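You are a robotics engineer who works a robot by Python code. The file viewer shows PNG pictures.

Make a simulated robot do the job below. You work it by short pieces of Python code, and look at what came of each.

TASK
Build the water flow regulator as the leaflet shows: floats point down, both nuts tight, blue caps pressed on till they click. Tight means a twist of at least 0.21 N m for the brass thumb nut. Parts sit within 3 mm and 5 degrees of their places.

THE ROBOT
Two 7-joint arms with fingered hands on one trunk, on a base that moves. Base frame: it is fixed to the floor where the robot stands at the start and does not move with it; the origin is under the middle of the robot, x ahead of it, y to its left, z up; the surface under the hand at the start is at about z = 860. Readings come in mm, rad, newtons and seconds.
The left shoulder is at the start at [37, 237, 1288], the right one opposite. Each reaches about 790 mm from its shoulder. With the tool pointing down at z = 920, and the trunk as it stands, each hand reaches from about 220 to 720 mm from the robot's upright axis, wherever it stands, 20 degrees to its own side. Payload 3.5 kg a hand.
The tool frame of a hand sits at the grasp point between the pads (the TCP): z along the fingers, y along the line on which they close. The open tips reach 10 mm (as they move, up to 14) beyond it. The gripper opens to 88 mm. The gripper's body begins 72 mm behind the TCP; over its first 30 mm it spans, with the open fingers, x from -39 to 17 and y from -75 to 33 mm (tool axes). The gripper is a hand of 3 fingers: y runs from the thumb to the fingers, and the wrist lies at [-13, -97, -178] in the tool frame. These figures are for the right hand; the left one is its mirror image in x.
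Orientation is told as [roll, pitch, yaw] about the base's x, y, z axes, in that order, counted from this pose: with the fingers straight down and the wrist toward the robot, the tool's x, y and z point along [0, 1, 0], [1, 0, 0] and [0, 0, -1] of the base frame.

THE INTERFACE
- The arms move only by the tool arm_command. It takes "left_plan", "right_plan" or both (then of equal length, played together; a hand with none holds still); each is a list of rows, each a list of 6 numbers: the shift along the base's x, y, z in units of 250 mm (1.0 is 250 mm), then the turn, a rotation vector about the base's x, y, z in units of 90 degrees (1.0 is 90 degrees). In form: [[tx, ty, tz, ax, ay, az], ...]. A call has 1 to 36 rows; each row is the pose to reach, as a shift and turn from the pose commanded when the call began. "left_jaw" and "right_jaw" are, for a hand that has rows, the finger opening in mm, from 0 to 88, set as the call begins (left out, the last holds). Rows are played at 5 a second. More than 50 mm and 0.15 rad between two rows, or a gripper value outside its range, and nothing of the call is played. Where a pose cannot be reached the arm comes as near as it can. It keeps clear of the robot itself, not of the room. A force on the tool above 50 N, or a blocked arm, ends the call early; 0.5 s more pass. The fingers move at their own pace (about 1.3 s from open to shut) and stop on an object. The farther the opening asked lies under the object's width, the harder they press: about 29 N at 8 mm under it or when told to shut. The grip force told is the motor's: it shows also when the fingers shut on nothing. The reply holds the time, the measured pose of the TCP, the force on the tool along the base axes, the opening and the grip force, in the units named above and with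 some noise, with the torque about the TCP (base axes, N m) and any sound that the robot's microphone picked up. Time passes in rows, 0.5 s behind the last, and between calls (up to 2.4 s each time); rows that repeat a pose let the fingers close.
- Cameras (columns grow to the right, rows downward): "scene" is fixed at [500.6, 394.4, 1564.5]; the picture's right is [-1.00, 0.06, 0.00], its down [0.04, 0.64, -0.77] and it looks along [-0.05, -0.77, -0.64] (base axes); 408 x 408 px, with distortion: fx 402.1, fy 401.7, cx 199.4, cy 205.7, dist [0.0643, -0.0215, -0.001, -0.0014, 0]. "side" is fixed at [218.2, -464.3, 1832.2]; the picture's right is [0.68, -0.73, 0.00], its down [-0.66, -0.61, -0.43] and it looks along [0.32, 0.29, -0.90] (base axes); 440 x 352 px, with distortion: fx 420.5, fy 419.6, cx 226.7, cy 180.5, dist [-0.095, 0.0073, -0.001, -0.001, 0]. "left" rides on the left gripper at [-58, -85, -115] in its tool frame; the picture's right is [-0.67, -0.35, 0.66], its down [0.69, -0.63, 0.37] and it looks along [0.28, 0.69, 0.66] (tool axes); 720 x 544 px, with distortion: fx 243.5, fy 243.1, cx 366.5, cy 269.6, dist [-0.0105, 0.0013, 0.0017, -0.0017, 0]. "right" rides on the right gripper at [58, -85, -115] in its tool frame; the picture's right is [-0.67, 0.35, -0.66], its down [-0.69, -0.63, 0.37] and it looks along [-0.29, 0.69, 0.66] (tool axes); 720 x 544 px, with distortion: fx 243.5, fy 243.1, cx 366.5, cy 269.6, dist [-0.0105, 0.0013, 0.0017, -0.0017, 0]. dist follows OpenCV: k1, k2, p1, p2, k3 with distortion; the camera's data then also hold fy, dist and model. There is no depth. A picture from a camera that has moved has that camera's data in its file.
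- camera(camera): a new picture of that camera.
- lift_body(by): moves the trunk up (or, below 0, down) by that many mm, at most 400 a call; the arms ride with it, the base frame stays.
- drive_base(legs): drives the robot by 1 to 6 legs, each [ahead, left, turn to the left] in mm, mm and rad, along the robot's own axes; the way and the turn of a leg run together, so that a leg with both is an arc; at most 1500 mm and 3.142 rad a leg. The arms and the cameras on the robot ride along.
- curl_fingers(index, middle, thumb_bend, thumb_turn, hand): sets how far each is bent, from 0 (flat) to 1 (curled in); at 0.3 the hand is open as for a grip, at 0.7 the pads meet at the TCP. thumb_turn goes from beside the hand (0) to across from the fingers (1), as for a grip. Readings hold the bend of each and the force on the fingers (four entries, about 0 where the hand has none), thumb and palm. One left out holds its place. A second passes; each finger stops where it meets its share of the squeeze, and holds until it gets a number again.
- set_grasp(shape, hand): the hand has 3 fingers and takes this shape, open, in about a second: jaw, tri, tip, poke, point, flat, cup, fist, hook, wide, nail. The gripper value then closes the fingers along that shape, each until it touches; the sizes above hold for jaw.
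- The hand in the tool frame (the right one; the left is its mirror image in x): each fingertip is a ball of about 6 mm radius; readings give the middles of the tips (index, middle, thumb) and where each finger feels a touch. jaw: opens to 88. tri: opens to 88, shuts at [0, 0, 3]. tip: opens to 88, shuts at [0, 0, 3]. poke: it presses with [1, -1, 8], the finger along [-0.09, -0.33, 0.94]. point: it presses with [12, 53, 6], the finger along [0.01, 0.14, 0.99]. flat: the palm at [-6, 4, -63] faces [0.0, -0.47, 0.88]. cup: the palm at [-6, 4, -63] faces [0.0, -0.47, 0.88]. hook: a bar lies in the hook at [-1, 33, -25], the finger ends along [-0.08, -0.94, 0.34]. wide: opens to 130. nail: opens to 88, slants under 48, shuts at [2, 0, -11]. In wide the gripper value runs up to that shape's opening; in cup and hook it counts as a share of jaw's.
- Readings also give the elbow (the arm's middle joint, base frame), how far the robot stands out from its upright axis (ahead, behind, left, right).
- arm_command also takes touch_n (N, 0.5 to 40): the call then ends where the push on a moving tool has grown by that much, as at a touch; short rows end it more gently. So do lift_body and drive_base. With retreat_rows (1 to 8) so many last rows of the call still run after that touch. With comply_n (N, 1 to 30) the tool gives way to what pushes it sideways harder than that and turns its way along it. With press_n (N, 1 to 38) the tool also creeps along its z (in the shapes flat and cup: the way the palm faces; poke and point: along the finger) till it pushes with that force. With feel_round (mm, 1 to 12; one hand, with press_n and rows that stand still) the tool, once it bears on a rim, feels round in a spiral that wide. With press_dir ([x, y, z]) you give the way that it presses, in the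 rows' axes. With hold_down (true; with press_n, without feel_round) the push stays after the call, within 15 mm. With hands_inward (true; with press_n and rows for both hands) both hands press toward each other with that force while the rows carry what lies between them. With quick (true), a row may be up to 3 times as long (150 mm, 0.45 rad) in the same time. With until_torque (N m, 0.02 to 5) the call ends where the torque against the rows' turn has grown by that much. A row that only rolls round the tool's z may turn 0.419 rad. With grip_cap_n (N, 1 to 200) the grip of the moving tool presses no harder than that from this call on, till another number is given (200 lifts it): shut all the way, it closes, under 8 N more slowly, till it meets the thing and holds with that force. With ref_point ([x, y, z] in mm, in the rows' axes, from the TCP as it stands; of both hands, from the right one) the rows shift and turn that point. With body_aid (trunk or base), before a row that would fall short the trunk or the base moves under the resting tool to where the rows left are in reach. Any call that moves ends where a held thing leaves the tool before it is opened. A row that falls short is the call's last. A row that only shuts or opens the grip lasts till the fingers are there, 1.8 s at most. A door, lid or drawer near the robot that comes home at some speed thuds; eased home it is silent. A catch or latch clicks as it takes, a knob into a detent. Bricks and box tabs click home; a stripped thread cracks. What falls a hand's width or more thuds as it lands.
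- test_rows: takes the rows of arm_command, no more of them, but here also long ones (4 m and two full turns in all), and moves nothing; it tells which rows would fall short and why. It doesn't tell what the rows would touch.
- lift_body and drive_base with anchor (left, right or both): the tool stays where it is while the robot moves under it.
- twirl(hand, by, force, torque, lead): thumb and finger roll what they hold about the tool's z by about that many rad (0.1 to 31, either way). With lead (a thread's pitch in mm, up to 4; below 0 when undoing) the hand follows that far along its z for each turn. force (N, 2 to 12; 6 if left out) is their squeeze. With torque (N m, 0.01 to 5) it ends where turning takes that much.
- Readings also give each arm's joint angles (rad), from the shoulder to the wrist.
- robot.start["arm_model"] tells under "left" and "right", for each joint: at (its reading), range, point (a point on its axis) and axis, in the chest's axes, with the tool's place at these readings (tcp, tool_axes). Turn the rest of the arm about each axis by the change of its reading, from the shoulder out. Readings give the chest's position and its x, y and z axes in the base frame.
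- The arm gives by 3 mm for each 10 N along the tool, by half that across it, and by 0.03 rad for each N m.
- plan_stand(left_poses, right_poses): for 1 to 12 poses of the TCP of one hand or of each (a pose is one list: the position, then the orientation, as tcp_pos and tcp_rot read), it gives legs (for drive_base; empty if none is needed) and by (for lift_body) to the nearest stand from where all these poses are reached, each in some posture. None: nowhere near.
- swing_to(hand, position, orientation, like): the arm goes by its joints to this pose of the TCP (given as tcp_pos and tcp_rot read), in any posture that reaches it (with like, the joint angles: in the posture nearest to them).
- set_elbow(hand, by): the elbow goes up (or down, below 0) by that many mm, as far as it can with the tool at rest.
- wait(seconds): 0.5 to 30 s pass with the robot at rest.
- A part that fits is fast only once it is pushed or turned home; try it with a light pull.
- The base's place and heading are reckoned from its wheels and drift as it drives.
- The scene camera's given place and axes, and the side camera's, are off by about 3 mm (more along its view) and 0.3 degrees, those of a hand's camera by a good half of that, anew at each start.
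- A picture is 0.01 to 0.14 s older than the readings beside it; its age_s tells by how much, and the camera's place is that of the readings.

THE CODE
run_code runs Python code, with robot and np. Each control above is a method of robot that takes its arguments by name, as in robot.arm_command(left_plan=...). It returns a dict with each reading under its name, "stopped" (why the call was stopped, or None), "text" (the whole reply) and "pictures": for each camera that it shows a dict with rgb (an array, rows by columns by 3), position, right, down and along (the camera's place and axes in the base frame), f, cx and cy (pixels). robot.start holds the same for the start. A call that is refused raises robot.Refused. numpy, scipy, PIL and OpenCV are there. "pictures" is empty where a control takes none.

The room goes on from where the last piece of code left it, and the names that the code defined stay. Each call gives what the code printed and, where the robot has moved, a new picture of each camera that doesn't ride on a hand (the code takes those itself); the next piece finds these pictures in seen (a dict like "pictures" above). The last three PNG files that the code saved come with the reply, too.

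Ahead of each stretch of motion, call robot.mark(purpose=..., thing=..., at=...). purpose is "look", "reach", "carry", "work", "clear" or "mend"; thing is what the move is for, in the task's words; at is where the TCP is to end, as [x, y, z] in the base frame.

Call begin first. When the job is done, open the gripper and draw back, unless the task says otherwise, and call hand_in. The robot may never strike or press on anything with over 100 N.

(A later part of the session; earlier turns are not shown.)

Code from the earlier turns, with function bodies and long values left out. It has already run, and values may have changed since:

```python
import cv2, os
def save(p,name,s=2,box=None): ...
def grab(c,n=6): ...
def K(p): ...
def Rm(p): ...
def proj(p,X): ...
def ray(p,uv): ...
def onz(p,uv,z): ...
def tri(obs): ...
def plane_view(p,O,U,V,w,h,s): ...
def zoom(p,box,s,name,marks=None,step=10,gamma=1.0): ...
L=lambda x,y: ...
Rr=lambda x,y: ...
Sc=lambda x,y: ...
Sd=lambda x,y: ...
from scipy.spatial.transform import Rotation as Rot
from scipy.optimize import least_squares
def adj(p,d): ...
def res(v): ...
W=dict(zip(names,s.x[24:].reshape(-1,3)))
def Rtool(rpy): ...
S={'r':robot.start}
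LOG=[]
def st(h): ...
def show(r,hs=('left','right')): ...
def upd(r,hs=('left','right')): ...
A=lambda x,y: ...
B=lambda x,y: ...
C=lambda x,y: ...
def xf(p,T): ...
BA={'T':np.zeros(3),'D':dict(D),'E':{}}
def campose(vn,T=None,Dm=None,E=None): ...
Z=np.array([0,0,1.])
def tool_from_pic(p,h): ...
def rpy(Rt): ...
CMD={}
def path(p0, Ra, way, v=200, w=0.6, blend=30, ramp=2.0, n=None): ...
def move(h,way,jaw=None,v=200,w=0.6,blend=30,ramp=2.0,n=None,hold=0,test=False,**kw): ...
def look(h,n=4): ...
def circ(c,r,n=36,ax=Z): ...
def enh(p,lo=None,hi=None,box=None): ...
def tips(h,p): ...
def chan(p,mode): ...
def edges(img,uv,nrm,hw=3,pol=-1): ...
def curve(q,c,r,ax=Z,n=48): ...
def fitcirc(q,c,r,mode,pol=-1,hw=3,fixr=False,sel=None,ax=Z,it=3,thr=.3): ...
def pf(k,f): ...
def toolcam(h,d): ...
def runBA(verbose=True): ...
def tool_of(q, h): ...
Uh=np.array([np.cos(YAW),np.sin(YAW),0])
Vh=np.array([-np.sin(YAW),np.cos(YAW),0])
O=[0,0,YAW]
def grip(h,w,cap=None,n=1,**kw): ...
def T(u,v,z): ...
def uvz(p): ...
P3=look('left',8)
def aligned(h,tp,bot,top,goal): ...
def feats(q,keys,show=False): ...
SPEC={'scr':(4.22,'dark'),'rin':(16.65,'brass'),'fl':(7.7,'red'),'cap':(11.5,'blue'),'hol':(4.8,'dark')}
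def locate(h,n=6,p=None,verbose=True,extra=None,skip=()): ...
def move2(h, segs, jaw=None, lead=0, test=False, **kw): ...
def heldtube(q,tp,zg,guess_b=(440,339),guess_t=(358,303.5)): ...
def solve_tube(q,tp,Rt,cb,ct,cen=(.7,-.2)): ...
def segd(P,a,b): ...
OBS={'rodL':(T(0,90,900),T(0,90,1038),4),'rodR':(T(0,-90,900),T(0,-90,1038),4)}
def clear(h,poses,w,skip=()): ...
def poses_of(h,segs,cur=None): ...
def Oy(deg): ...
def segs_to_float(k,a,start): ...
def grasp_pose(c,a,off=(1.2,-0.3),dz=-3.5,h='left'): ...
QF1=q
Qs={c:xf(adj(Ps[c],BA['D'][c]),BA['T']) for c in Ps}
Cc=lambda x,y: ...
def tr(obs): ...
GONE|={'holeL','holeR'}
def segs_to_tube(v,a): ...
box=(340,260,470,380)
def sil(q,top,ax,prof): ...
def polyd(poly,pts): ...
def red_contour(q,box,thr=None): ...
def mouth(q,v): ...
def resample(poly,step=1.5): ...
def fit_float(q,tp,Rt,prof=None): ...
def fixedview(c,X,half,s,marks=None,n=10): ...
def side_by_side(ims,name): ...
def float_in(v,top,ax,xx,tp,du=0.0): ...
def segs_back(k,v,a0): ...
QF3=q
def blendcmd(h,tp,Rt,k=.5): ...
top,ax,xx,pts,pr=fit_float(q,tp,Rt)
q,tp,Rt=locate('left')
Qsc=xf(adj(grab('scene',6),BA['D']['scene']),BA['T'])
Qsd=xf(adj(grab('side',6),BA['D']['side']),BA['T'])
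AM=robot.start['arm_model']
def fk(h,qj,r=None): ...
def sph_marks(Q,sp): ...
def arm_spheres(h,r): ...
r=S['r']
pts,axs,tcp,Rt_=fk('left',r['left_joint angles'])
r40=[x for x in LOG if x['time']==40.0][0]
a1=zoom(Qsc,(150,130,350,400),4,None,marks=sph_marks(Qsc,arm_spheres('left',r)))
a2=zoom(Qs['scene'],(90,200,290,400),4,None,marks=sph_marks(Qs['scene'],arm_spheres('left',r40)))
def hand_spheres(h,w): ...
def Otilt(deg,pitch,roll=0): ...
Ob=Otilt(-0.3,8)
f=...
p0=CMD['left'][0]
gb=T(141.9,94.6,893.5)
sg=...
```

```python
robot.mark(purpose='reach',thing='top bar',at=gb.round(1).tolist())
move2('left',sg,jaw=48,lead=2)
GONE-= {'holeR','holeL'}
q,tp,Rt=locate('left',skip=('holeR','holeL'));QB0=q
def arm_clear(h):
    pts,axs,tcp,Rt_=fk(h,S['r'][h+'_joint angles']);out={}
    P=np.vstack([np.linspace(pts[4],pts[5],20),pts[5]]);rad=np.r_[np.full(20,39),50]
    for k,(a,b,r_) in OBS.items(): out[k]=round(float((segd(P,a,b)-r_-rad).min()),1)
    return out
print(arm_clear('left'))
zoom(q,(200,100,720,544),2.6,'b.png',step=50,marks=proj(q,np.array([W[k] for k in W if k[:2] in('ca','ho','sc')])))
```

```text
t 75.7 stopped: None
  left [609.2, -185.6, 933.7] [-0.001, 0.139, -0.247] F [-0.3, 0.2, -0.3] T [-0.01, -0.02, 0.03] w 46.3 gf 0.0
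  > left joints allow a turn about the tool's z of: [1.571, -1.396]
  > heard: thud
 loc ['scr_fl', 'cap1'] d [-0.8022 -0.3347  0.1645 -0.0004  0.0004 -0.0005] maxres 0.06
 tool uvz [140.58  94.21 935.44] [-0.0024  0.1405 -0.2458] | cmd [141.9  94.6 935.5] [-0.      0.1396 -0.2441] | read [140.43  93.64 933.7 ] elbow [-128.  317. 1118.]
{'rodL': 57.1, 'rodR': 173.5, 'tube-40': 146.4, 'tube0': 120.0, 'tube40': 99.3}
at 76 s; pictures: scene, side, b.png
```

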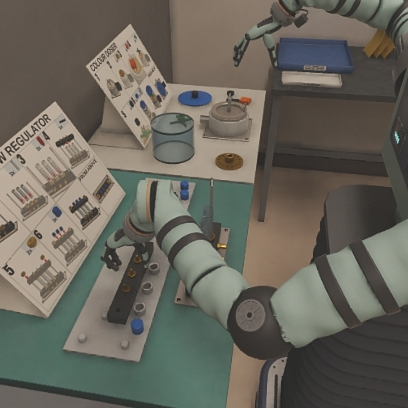

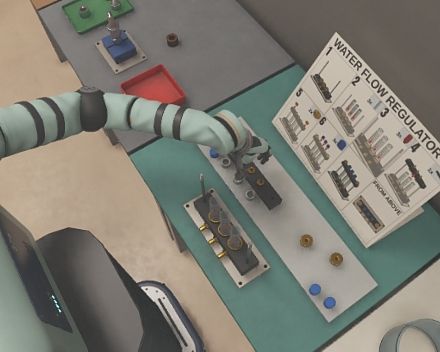

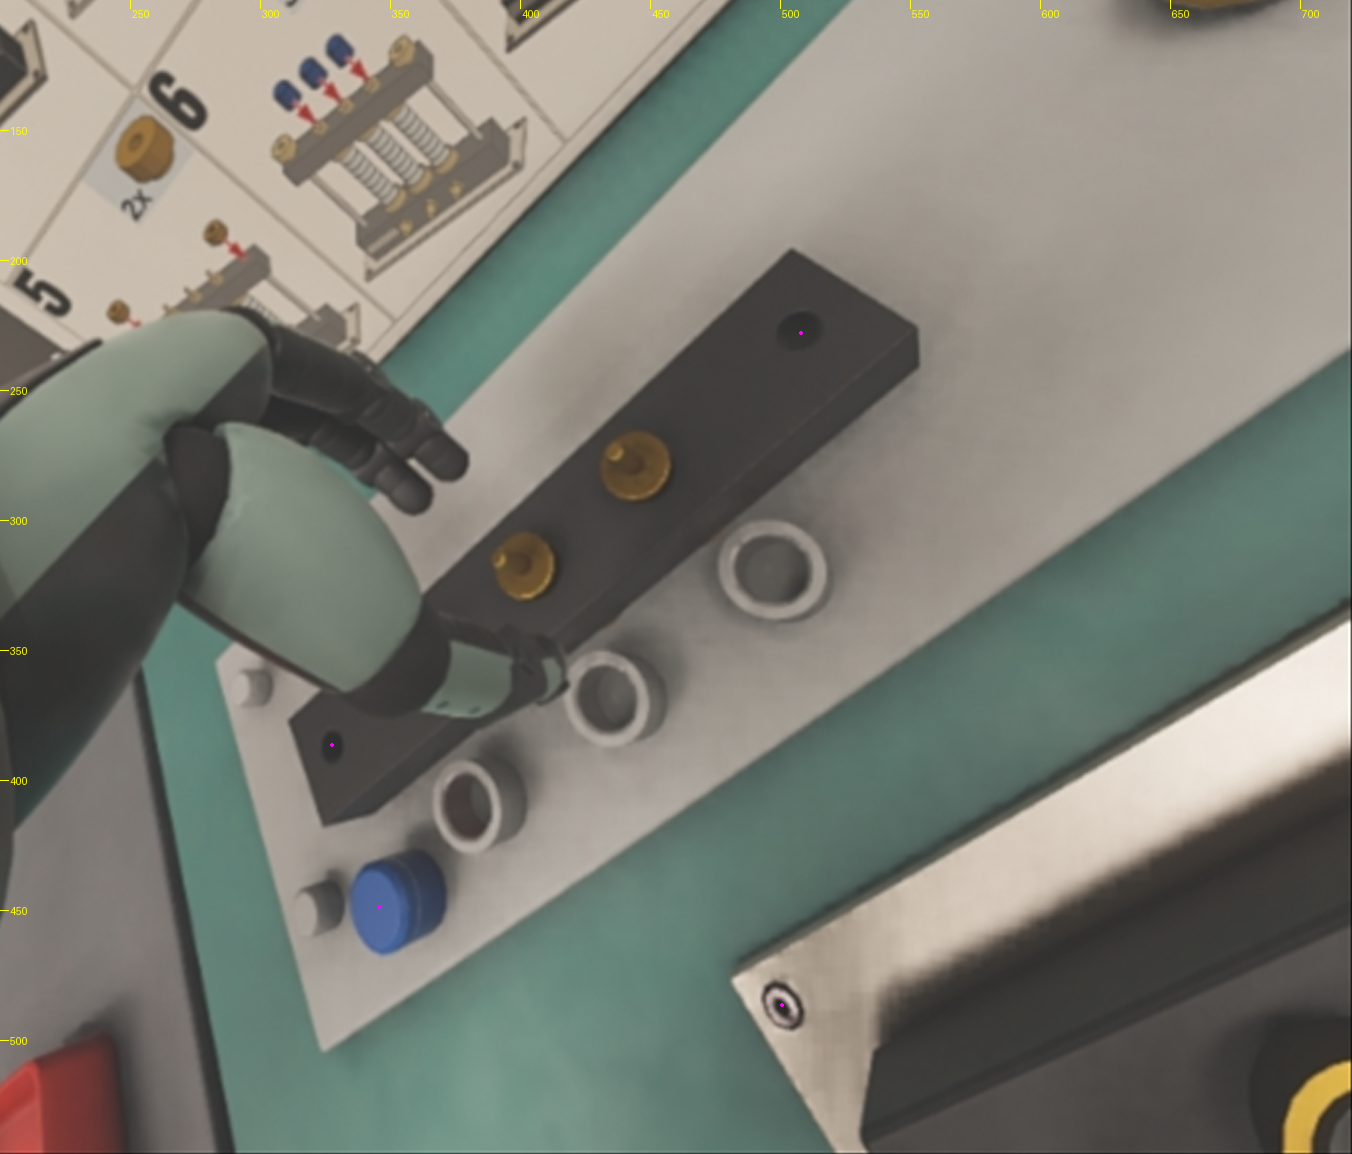

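```python
for i,k in enumerate(['fl1','fl2','fl3']): W['hld%d'%(i+1)]=np.r_[W[k][:2],885.]
SPEC['hld']=(11.95,'gray')
q,tp,Rt=locate('left',p=q['raw'],skip=('holeR','holeL'));QB0=q
# bar model: origin at the middle of the top face; x across (u), y along (v), z up
BAR=dict(hw=17.9,hl=104.7,th=22.,hole=90.,hr=4.8,dz=4.5,dr=9.05,sp=40.)
def bar_curves(Bp):
    hw,hl,th=Bp['hw'],Bp['hl'],Bp['th'];out={}
    ln=lambda a,b,n:np.linspace(a,b,n)
    out['far']=ln([hw,-hl+3,0],[hw,hl-3,0],50);out['nearbot']=ln([-hw,-hl+3,-th],[-hw,hl-3,-th],50);out['neartop']=ln([-hw,-hl+3,0],[-hw,hl-3,0],50)
    out['endR']=ln([-hw+2,-hl,0],[hw-2,-hl,0],14);out['endL']=ln([-hw+2,hl,0],[hw-2,hl,0],14)
    out['vR']=ln([-hw,-hl,-3],[-hw,-hl,-th+3],6);out['vL']=ln([-hw,hl,-3],[-hw,hl,-th+3],6)
    for k,y in (('hR',-Bp['hole']),('hL',Bp['hole'])): out[k]=circ([0,y,0],Bp['hr'],24)
    for k,y in (('dR',-Bp['sp']),('dM',0),('dL',Bp['sp'])): out[k]=circ([0,y,Bp['dz']],Bp['dr'],32)
    return out
def bar_pose(x): return T(*x[:3]),np.c_[Uh,Vh,Z]@Rot.from_rotvec(x[3:6]).as_matrix()
def bar_fit(q,x0,use,mask,free=(),prior=(2,2,2,.05,.03,.03),hw0=4,it=4):
    x=np.r_[x0,[BAR[k] for k in free]];imgs={m:chan(q,m) for m in('gray','brass')}
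    def pts(x):
        Bp=dict(BAR);Bp.update(zip(free,x[6:]));o,R_=bar_pose(x);return {k:proj(q,o+c@R_.T) for k,c in bar_curves(Bp).items() if k in use}
    for i in range(it):
        E={}
        for k,uv in pts(x).items():
            closed=k[0] in 'hd'
            d=np.roll(uv,-1,0)-np.roll(uv,1,0) if closed else np.gradient(uv,axis=0);nr=np.c_[d[:,1],-d[:,0]];nr/=np.linalg.norm(nr,axis=1)[:,None]
            if closed and ((uv-uv.mean(0))*nr).sum()<0:nr=-nr
            e,g=edges(imgs['brass' if k[0]=='d' else 'gray'],uv,nr,hw0 if i==0 else 2,{'h':1,'d':-1}.get(k[0],0))
            m=mask(uv)&(g>0)
            if m.sum()<3: continue
            m&=g>.3*np.percentile(g[m],75);E[k]=(e,nr,m)
        def f(x):
            P=pts(x);return np.concatenate([((P[k]-e)*nr).sum(1)[m]/.5 for k,(e,nr,m) in E.items()]+[(x[:6]-x0)/np.array(prior)])
        s=least_squares(f,x,loss='cauchy',x_scale=np.r_[1,1,1,.01,.01,.01,np.ones(len(free))]);x=s.x
    P=pts(x)
    print('bar',x[:3].round(2),np.degrees(x[3:6]).round(2),dict(zip(free,x[6:].round(2))),{k:(int(m.sum()),round(float(np.median(((P[k]-e)*nr).sum(1)[m])),2)) for k,(e,nr,m) in E.items()})
    return x,np.vstack([P[k][E[k][2]] for k in E])
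from matplotlib.path import Path as MP
```

```text
loc ['scr_fl', 'cap1', 'hld1', 'hld2', 'hld3'] d [-0.5367  0.0537  0.373  -0.0008  0.0006 -0.0011] maxres 0.34
 tool uvz [140.4   94.36 935.06] [-0.002   0.1402 -0.2464] | cmd [141.9  94.6 935.5] [-0.      0.1396 -0.2441] | read [140.43  93.64 933.7 ] elbow [-128.  317. 1118.]
Traceback (most recent call last):
  File "code50", line 37, in <module>
    from matplotlib.path import Path as MP
ModuleNotFoundError: No module named 'matplotlib'
at 76 s; pictures: none, as the robot has not moved
```

```python
def inpoly(poly):
    c=np.array(poly,np.float32)
    return lambda uv:np.array([cv2.pointPolygonTest(c,(float(u),float(v)),False)<0 for u,v in uv])
handmask=inpoly([(0,200),(300,210),(352,240),(386,275),(370,303),(372,330),(412,340),(424,365),(385,381),(345,379),(320,364),(260,335),(200,430),(0,544)])
use=('far','nearbot','endR','endL','vR','vL','hR','hL','dR','dM')
xb,mk=bar_fit(q,np.array([141.9,95.2,900.3,0,0,-.005]),use,handmask,free=('hw','hl','th','dz','hole'),prior=(3,3,.3,.002,.002,.03))
zoom(enh(q,0,160),(290,170,570,440),5,'a.png',marks=mk)
side_by_side([fixedview(c,T(0,0,930),40,9)[1] for c in('scene','side')],'b.png')
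```

```text
bar [141.9   95.14 900.45] [ 0.01 -0.03 -0.14] {'hw': np.float64(17.74), 'hl': np.float64(104.62), 'th': np.float64(23.35), 'dz': np.float64(5.6), 'hole': np.float64(89.97)} {'far': (35, 0.0), 'nearbot': (41, 0.0), 'endR': (14, 0.05), 'endL': (14, 0.05), 'vR': (6, 0.05), 'vL': (6, -0.05), 'hR': (24, -0.1), 'hL': (24, 0.1), 'dR': (32, 0.0), 'dM': (32, -0.01)}
at 76 s; pictures: a.png, b.png
```

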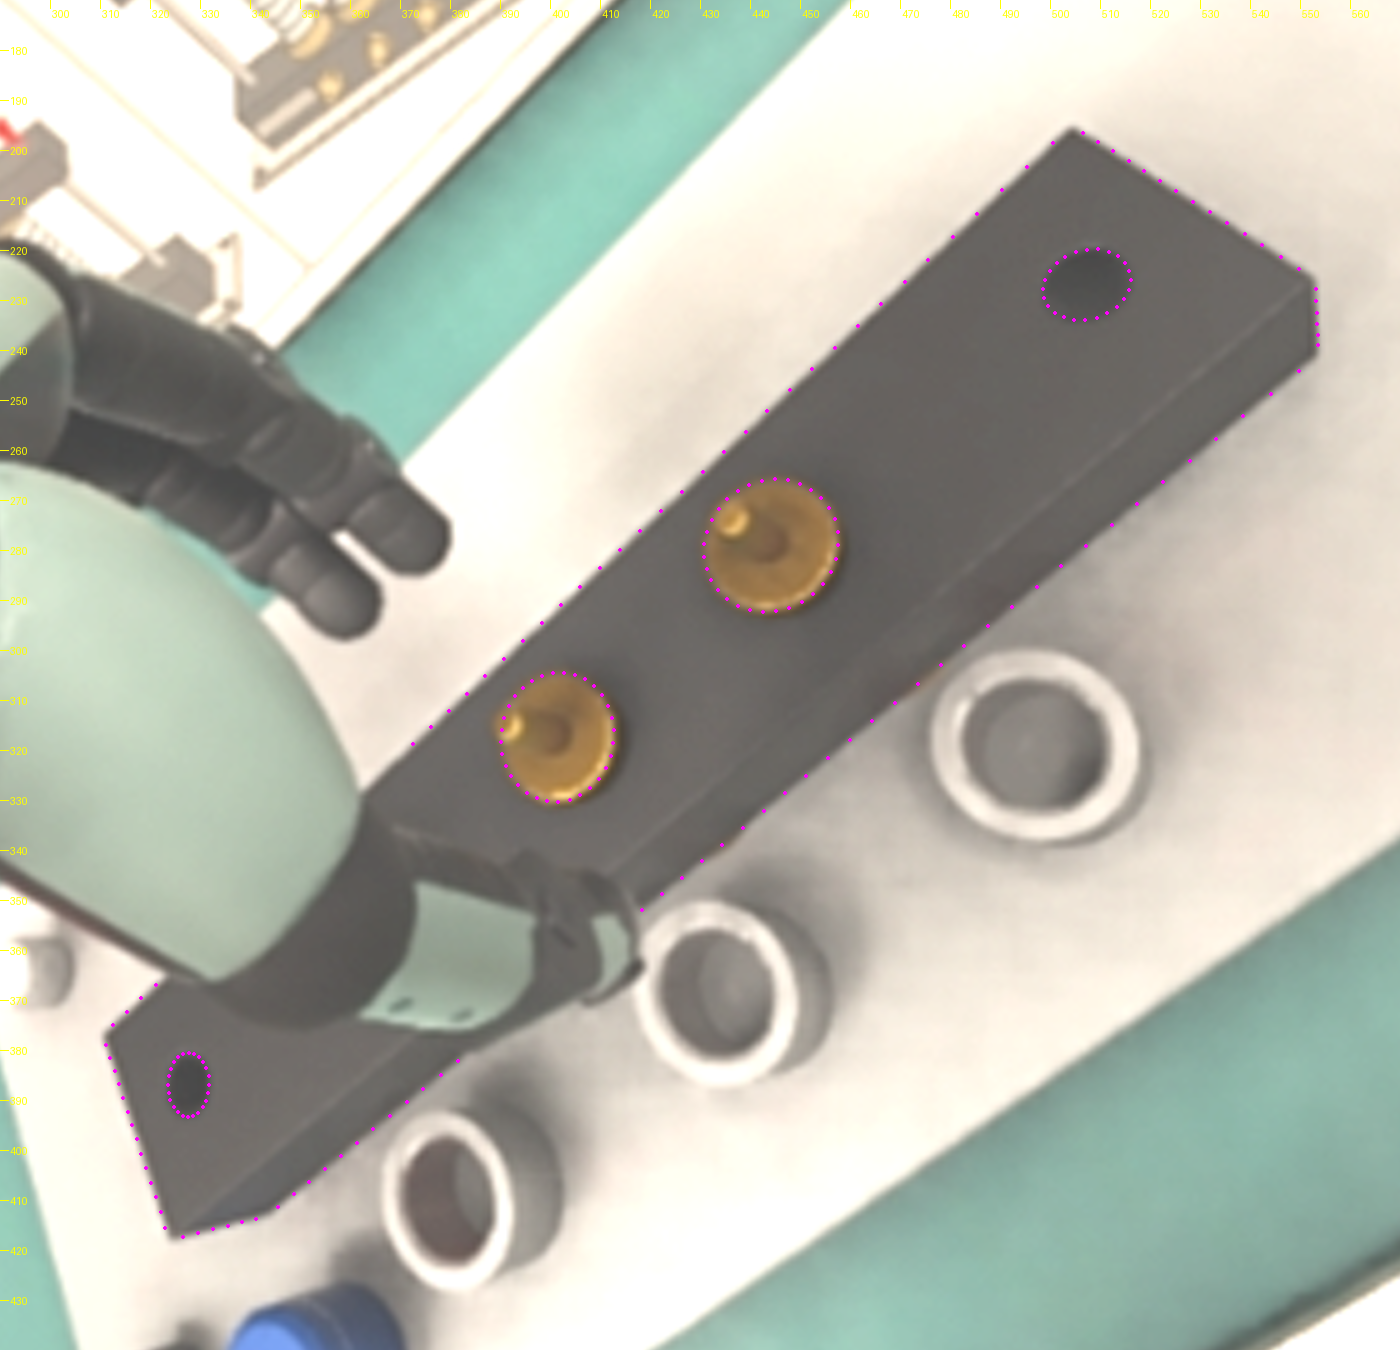

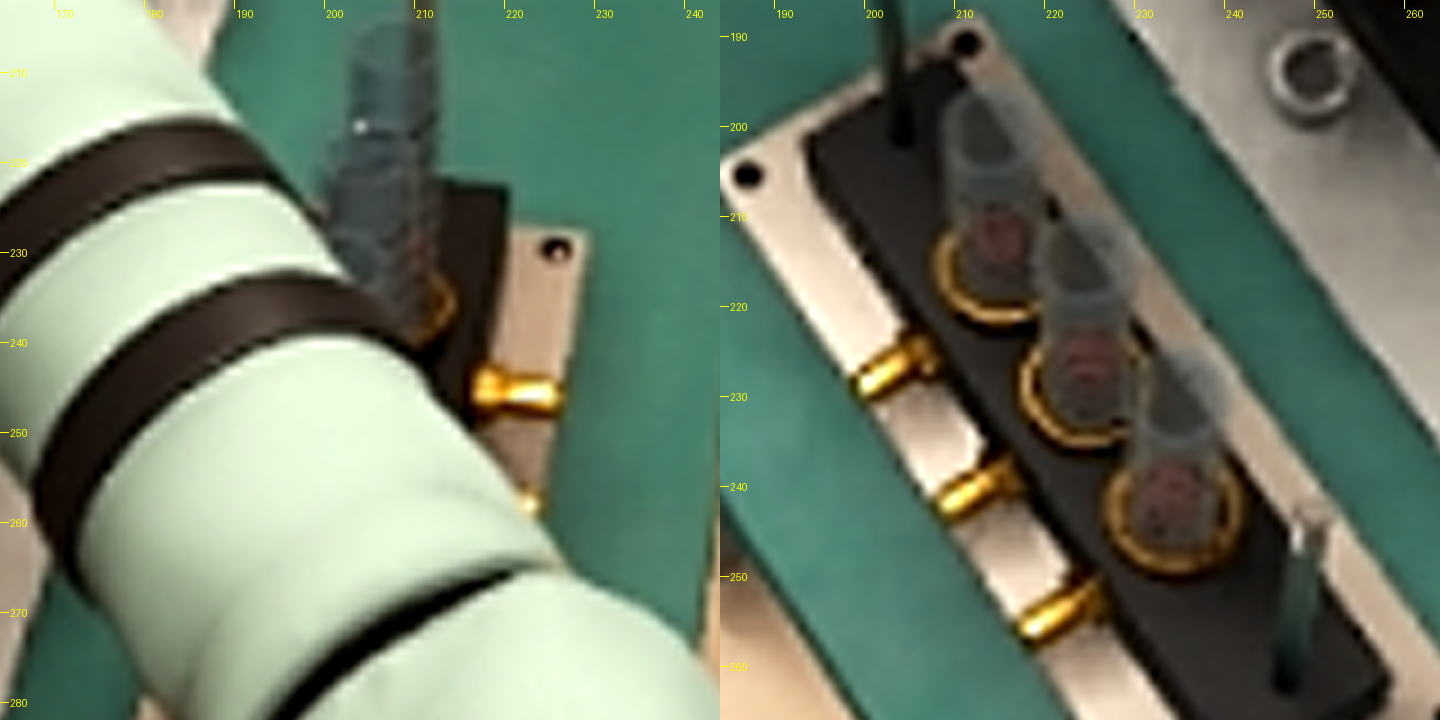

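```python
BAR.update(hw=17.74,hl=104.62,th=23.35,dz=5.6)
GONE|={'holeL','holeR'}
blendcmd('left',tp,Rt,.75)
Ob=Otilt(-0.1,8);gb=T(142.8,94.5,893.5)
robot.mark(purpose='reach',thing='top bar',at=gb.round(1).tolist())
move2('left',[([(gb+28*Z,Ob),(gb,Ob)],dict(v=70,ramp=1,blend=8))])
q,tp,Rt=locate('left');print(arm_clear('left'));print('bar middle in tool',Rt.T@(T(141.9,95.14,890.5)-tp))
zoom(enh(q,0,160),(260,170,580,440),4,'a.png')
```

```text
t 77.0 stopped: None
  left [613.3, -186.1, 892.1] [0.0, 0.141, -0.239] F [0.2, 0.5, 0.3] T [0.02, -0.01, 0.0] w 46.3 gf 0.1
  > left joints allow a turn about the tool's z of: [1.396, -1.222]
 loc ['hld1', 'hld3'] d [-1.2392  0.3609 -2.2378  0.0005  0.0005 -0.0005] maxres 0.14
 tool uvz [143.66  95.08 893.82] [-0.0005  0.1407 -0.2381] | cmd [142.8  94.5 893.5] [-0.      0.1396 -0.2406] | read [144.53  94.13 892.1 ] elbow [-138.  305. 1106.]
{'rodL': 32.3, 'rodR': 162.0, 'tube-40': 124.6, 'tube0': 94.8, 'tube40': 70.3}
bar middle in tool [ 0.0604 -1.2797  3.5306]
at 77 s; pictures: scene, side, a.png
```

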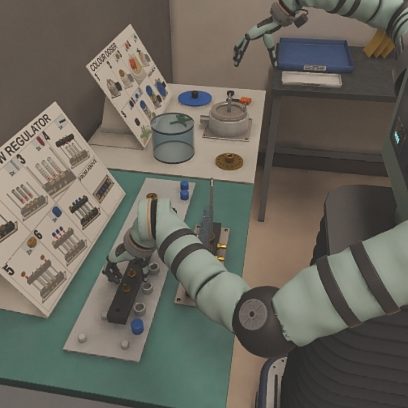

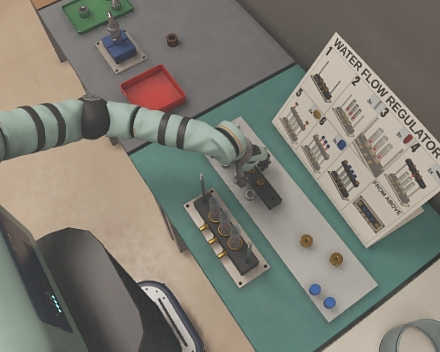

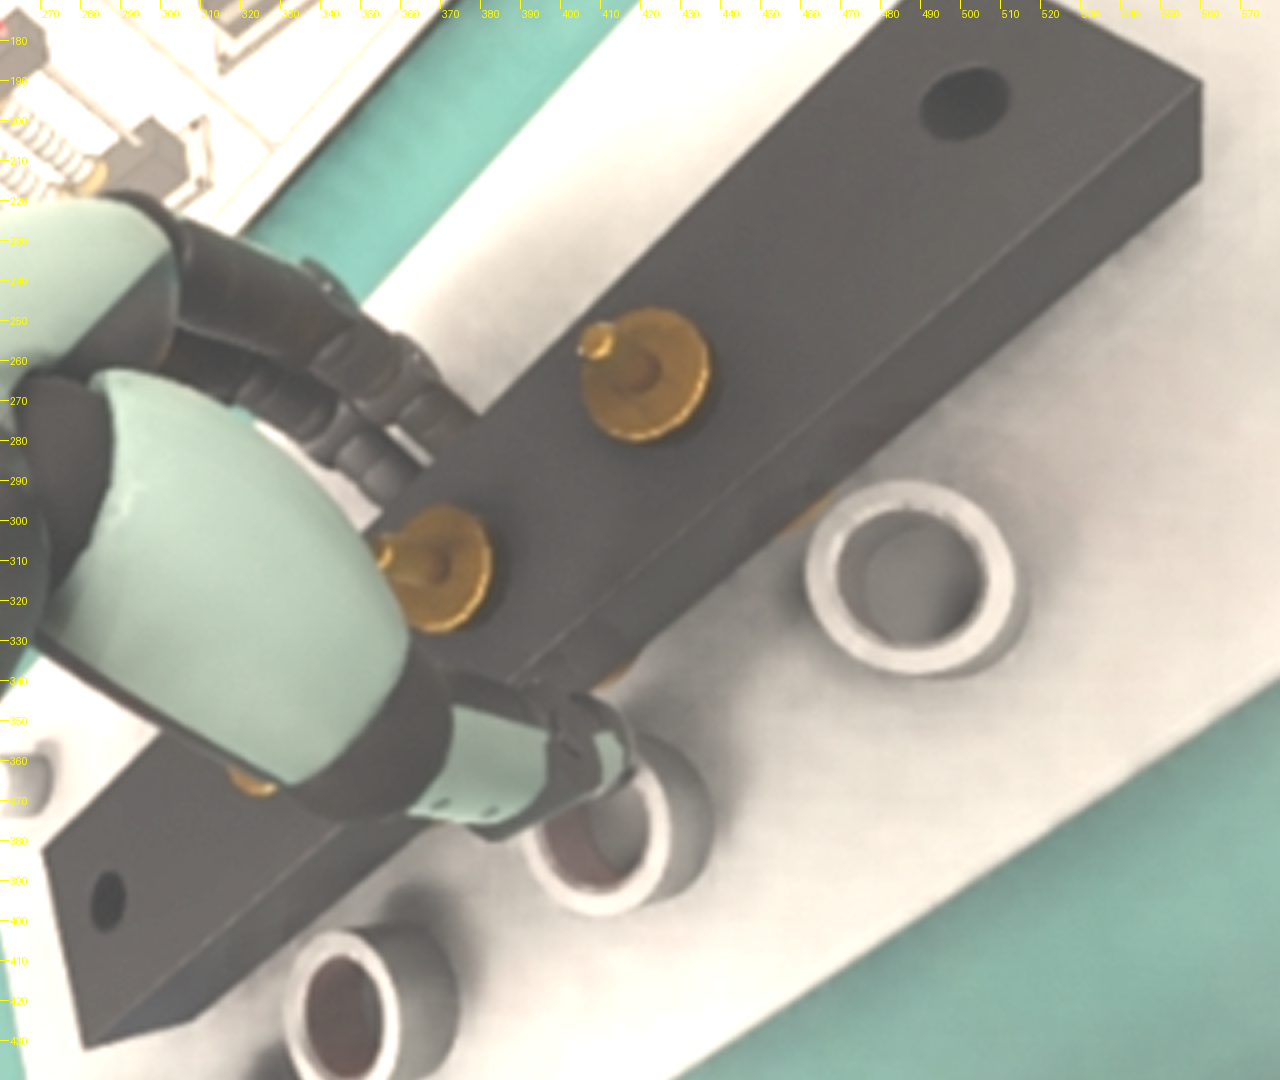

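```python
r=grip('left',22,cap=24)
q,tp,Rt=locate('left')
handmask=inpoly([(0,200),(300,210),(352,235),(388,274),(356,310),(370,332),(412,334),(424,365),(385,383),(345,381),(320,368),(260,335),(200,430),(0,544)])
use=('far','nearbot','neartop','endR','endL','vR','vL','hR','hL','dR')
xb,mk=bar_fit(q,xb[:6],use,handmask,prior=(3,3,3,.05,.1,.05),hw0=5)
zoom(enh(q,0,160),(250,140,580,450),4,'a.png',marks=mk)
```

```text
t 78.1 stopped: None
  left [613.4, -186.0, 892.1] [0.0, 0.141, -0.239] F [0.8, 0.5, -0.3] T [-0.01, -0.09, 0.01] w 31.1 gf 23.9
  > left joints allow a turn about the tool's z of: [1.396, -1.222]
  tips [[-5.9, 22.3, 2.9], [10.5, 23.1, 3.5], [-0.1, -19.8, 1.7]] [14.6, 7.5, 0.1, 0.0, 21.9, 0.0]
 loc ['hld1', 'hld2', 'hld3'] d [-1.2185  0.4179 -2.3843  0.0003  0.0003 -0.0005] maxres 0.29
 tool uvz [143.52  95.12 893.92] [-0.0013  0.1396 -0.2383] | cmd [142.8  94.5 893.5] [-0.      0.1396 -0.2406] | read [144.61  94.25 892.1 ] elbow [-138.  305. 1106.]
bar [145.11  95.32 901.05] [-0.06  1.35  0.11] {} {'far': (28, 0.0), 'nearbot': (37, 0.01), 'neartop': (39, -0.12), 'endR': (14, 0.02), 'endL': (14, 0.0), 'vR': (6, 0.09), 'vL': (6, -0.2), 'hR': (24, -0.1), 'hL': (24, 0.1), 'dR': (32, 0.04)}
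at 78 s; pictures: scene, side, a.png
```

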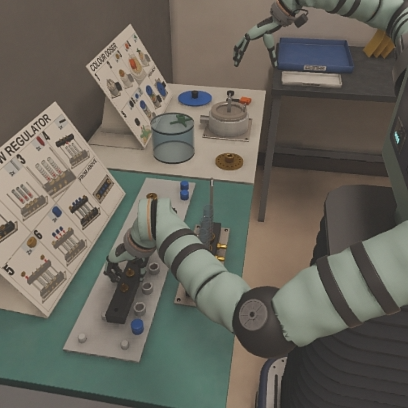

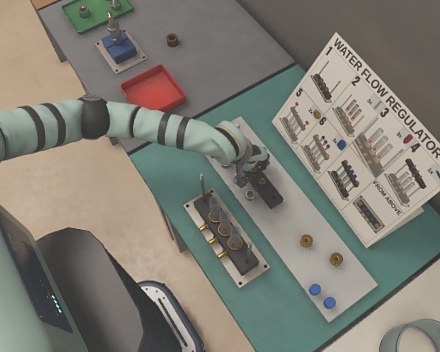

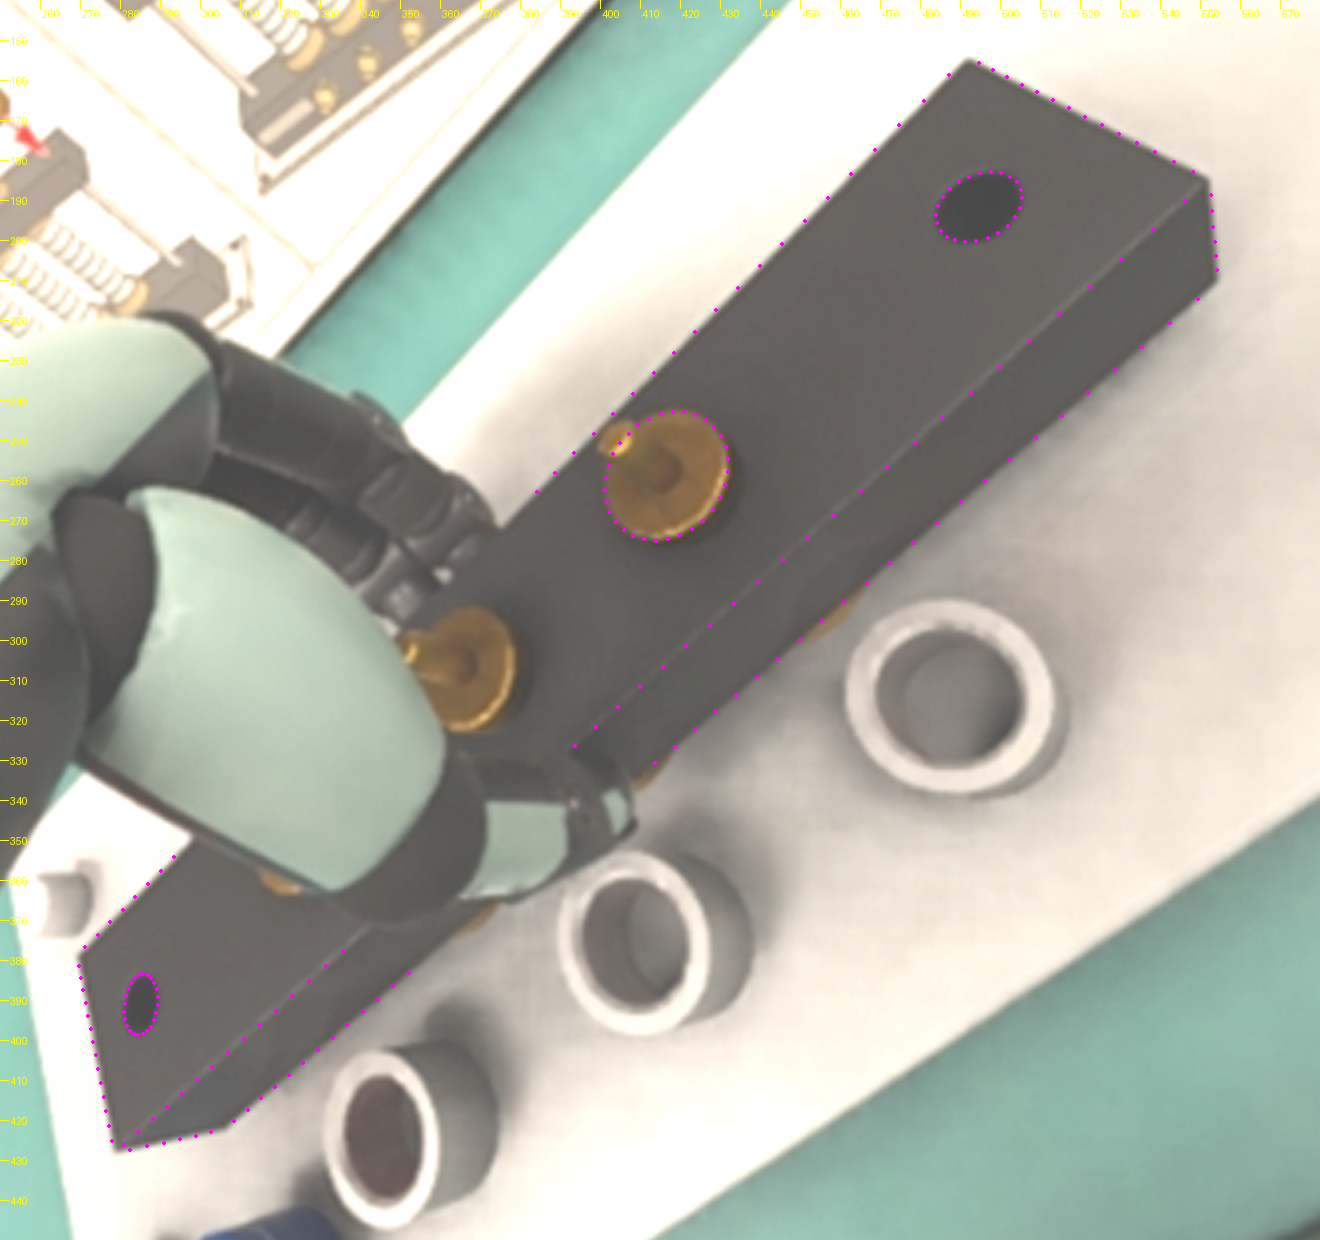

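```python
def bar_goal(h,tp,Rt,xb,goal):
    o,Rb=bar_pose(xb);dR=np.c_[Uh,Vh,Z]@Rb.T
    ntp=goal+dR@(tp-o)
    return CMD[h][0]+ntp-tp,rpy(dR@CMD[h][1])
o_,Rb=bar_pose(xb);BAR_IN=(Rt.T@(o_-tp),Rt.T@Rb)
ph,oh=bar_goal('left',tp,Rt,xb,T(0.3,0.1,1075));print(uvz(ph),oh)
p0=CMD['left'][0]
sg=[([(p0+85*Z,Ob),(T(105,8,1075),oh),(ph+14*Z+8*Uh,oh)],dict(v=150,blend=40,ramp=2.5)),([(ph,oh)],dict(v=50,ramp=.5,n=2))]
print(clear('left',poses_of('left',sg),36))
robot.mark(purpose='carry',thing='top bar',at=T(0,0,1017).round(1).tolist())
move2('left',sg)
q,tp,Rt=locate('left')
def bar_pred(tp,Rt):
    o=tp+Rt@BAR_IN[0];Rb=Rt@BAR_IN[1];return np.r_[uvz(o),Rot.from_matrix(np.c_[Uh,Vh,Z].T@Rb).as_rotvec()]
xb,mk=bar_fit(q,bar_pred(tp,Rt),use,handmask,prior=(3,3,3,.05,.1,.05),hw0=5)
zoom(enh(q,0,190),(250,140,620,480),3.6,'a.png',marks=mk)
```

```text
[  -1.8428   -0.7121 1067.413 ] [ 0.0011  0.116  -0.2424]
{'rodL': (33.3, 0, 5), 'rodR': (79.1, 79, 13), 'tube-40': (58.8, 79, 13), 'tube0': (51.3, 79, 13), 'tube40': (45.1, 0, 1)}
t 81.5 stopped: None
  left [450.6, -245.1, 1066.4] [0.005, 0.118, -0.236] F [0.5, 0.3, -2.7] T [0.03, 0.02, -0.03] w 28.3 gf 22.9
  > left joints allow a turn about the tool's z of: [2.793, -1.047]
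 loc ['scr_nl', 'scr_nr', 'cap2', 'cap3'] d [-0.3653  0.263  -0.1083 -0.0005  0.     -0.0004] maxres 0.18
 tool uvz [  -1.1    -0.39 1067.56] [ 0.0043  0.1196 -0.2363] | cmd [  -1.84   -0.71 1067.41] [ 0.0011  0.116  -0.2424] | read [   0.42   -1.69 1066.4 ] elbow [ -99.  288. 1166.]
bar [  -0.01   -0.66 1074.12] [ 0.6   2.35 -1.39] {} {'far': (24, -0.1), 'nearbot': (34, 0.0), 'neartop': (25, -0.2), 'endR': (14, 0.1), 'endL': (8, 0.0), 'vR': (6, 0.15), 'vL': (4, 0.05), 'hR': (24, -0.05), 'hL': (24, -0.0), 'dR': (31, 0.0)}
at 81 s; pictures: scene, side, a.png
```

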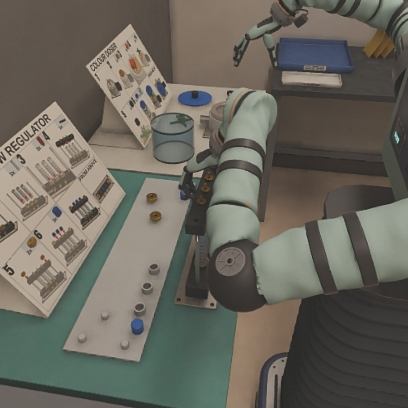

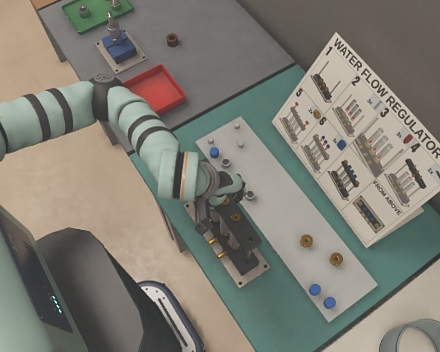

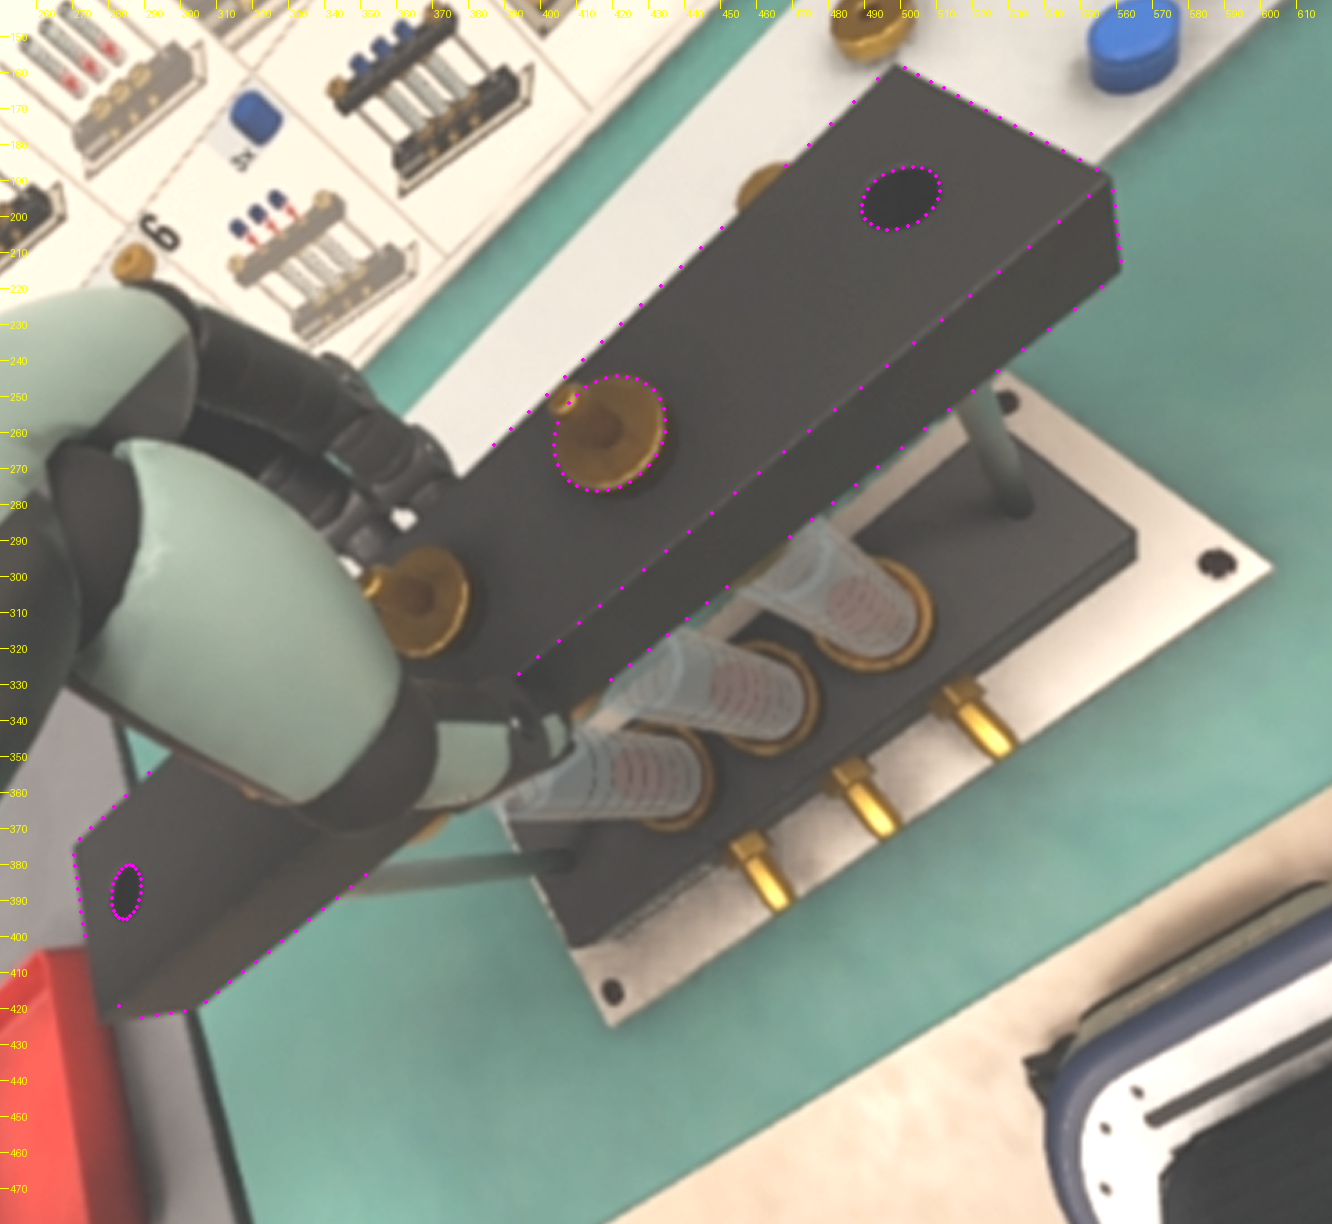

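```python
QB1=q
q3l=locate('left',p=P3,verbose=False)[0]
def rod_lat(Q,v0,z0,z1,r=4):
    # lateral place of an upright rod as seen from Q: returns normal (u,v), offset, radius
    c=T(0,v0,0);d=c-Q['position'];d[2]=0;d/=np.linalg.norm(d);n=np.cross(Z,d);img=chan(Q,'gray');res=[]
    zs=np.linspace(z0,z1,25)
    for sgn in(1,-1):
        P=c+sgn*r*n+zs[:,None]*Z;uv=proj(Q,P);g_=proj(Q,P+n)-uv;t=np.gradient(uv,axis=0);nr=np.c_[t[:,1],-t[:,0]];nr/=np.linalg.norm(nr,axis=1)[:,None]
        sc=(g_*nr).sum(1);e,g=edges(img,uv,nr,max(2,1.5*np.abs(sc).mean()),0);m=g>.4*np.percentile(g,75)
        res.append(np.median((((e-uv)*nr).sum(1)/sc)[m]))
    return np.array([n@Uh,n@Vh]),np.mean(res),r+(res[0]-res[1])/2
for v0,lst in [(90,[(q3l,925,985),(QF1,925,960),(QF3,915,960),(QB1,935,975)]),(-90,[(q3l,930,1010),(QF3,950,1015),(QB1,935,965)])]:
    A_=[];b_=[]
    for Q,z0,z1 in lst:
        n,o,r_=rod_lat(Q,v0,z0,z1);print(v0,n.round(2),round(o,2),round(r_,2));A_.append(n);b_.append(o)
    print('  ->',np.linalg.lstsq(np.array(A_),np.array(b_),rcond=None)[0])
o_,Rb=bar_pose(xb)
for y in(-90,90): print('hole bottom',uvz(o_+Rb@[0,y,-23.4]).round(2))
def barmarks(Q):
    c=bar_curves(BAR);return proj(Q,np.vstack([o_+c[k][::3]@Rb.T for k in('far','neartop','endR','endL','hR','hL')]+[T(0,90,1041),T(0,-90,1041)]))
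side_by_side([fixedview('scene',T(0,90,1050),22,16,barmarks)[1],fixedview('side',T(0,-90,1060),22,16,barmarks)[1]],'b.png')
```

```text
90 [-0.91  0.42] -0.31 3.69
90 [ 0.99 -0.13] 0.49 4.06
90 [ 0.62 -0.79] 0.14 3.98
90 [-0.9   0.44] -0.37 3.74
  -> [0.5013 0.2287]
-90 [-0.06  1.  ] -0.1 3.86
-90 [ 0.96 -0.28] 0.22 4.3
-90 [0.43 0.9 ] -0.09 4.16
  -> [ 0.168  -0.1295]
hole bottom [  -3.16  -90.37 1049.84]
hole bottom [   1.23   89.57 1051.64]
at 81 s; pictures: b.png
```

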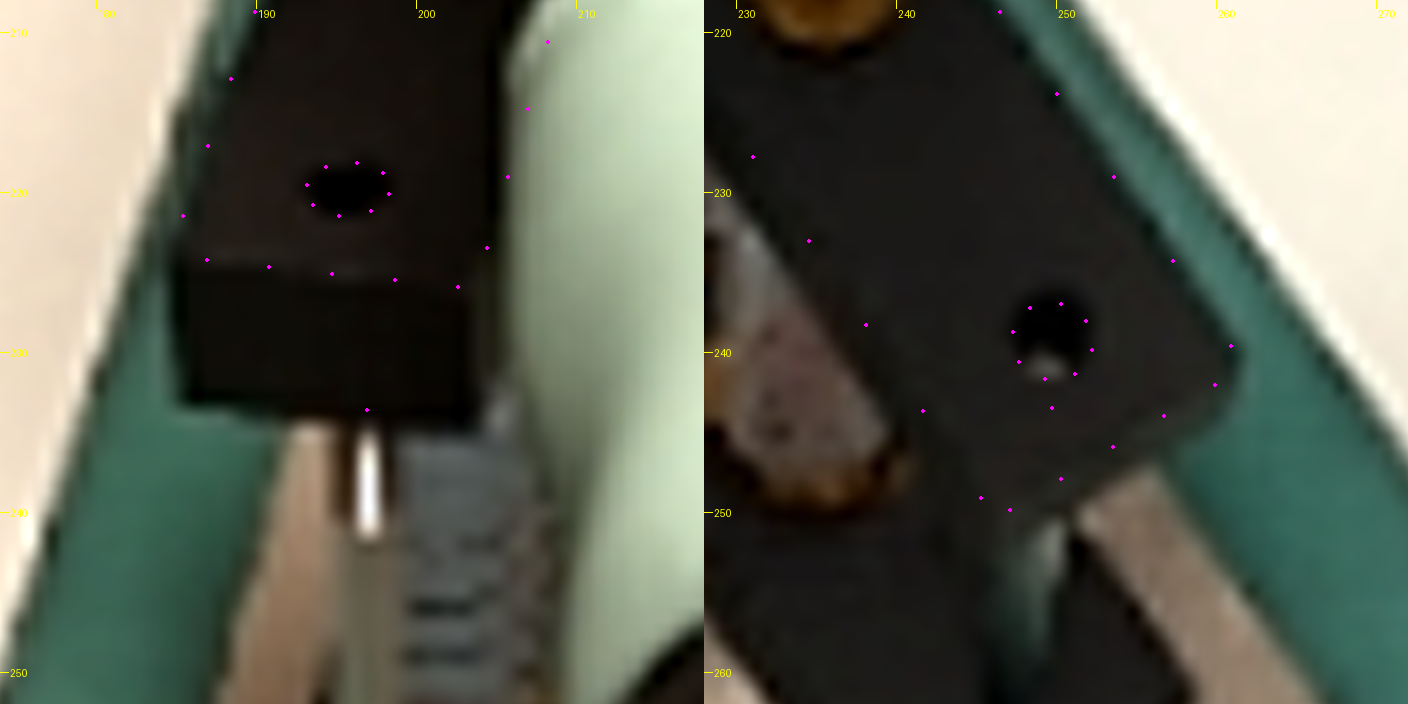

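```python
o_,Rb=bar_pose(xb);BAR_IN=(Rt.T@(o_-tp),Rt.T@Rb)
ph,oh=bar_goal('left',tp,Rt,xb,T(0.3,0.05,1067.8));print(uvz(ph),oh)
move2('left',[([(ph,oh)],dict(v=25,w=.1,ramp=1,n=4))])
q,tp,Rt=locate('left')
xb,mk=bar_fit(q,bar_pred(tp,Rt),use,handmask,prior=(3,3,3,.05,.1,.05),hw0=4)
o_,Rb=bar_pose(xb)
for y in(-90,90): print('hole bottom',uvz(o_+Rb@[0,y,-23.4]).round(2))
side_by_side([fixedview('scene',T(0,90,1050),22,16,barmarks)[1],fixedview('side',T(0,-90,1060),22,16,barmarks)[1]],'b.png')
```

```text
[  -1.2695   -0.0974 1061.052 ] [-0.0098  0.0751 -0.2192]
t 82.6 stopped: None
  left [449.4, -243.1, 1059.6] [-0.009, 0.075, -0.215] F [-0.1, -0.3, -2.8] T [-0.02, 0.01, -0.02] w 27.3 gf 21.7
  > left joints allow a turn about the tool's z of: [2.967, -0.349]
 loc ['scr_nl', 'scr_nr', 'cap2', 'cap3'] d [-1.804   0.6425  0.2331  0.0006  0.0014 -0.0003] maxres 0.14
 tool uvz [  -0.42    0.89 1060.25] [-0.0089  0.0755 -0.2162] | cmd [  -1.27   -0.1  1061.05] [-0.0098  0.0751 -0.2192] | read [  -1.22   -0.03 1059.6 ] elbow [-105.  286. 1152.]
bar [   0.28    0.64 1066.75] [-0.21 -0.36  0.25] {} {'far': (26, -0.1), 'nearbot': (35, 0.0), 'neartop': (36, -0.1), 'endR': (13, 0.1), 'endL': (7, 0.0), 'vR': (6, 0.15), 'vL': (5, -0.11), 'hR': (24, -0.09), 'hL': (24, 0.1), 'dR': (31, 0.11)}
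hole bottom [   0.82  -89.45 1043.68]
hole bottom [   0.04   90.55 1043.02]
at 83 s; pictures: scene, side, b.png
```

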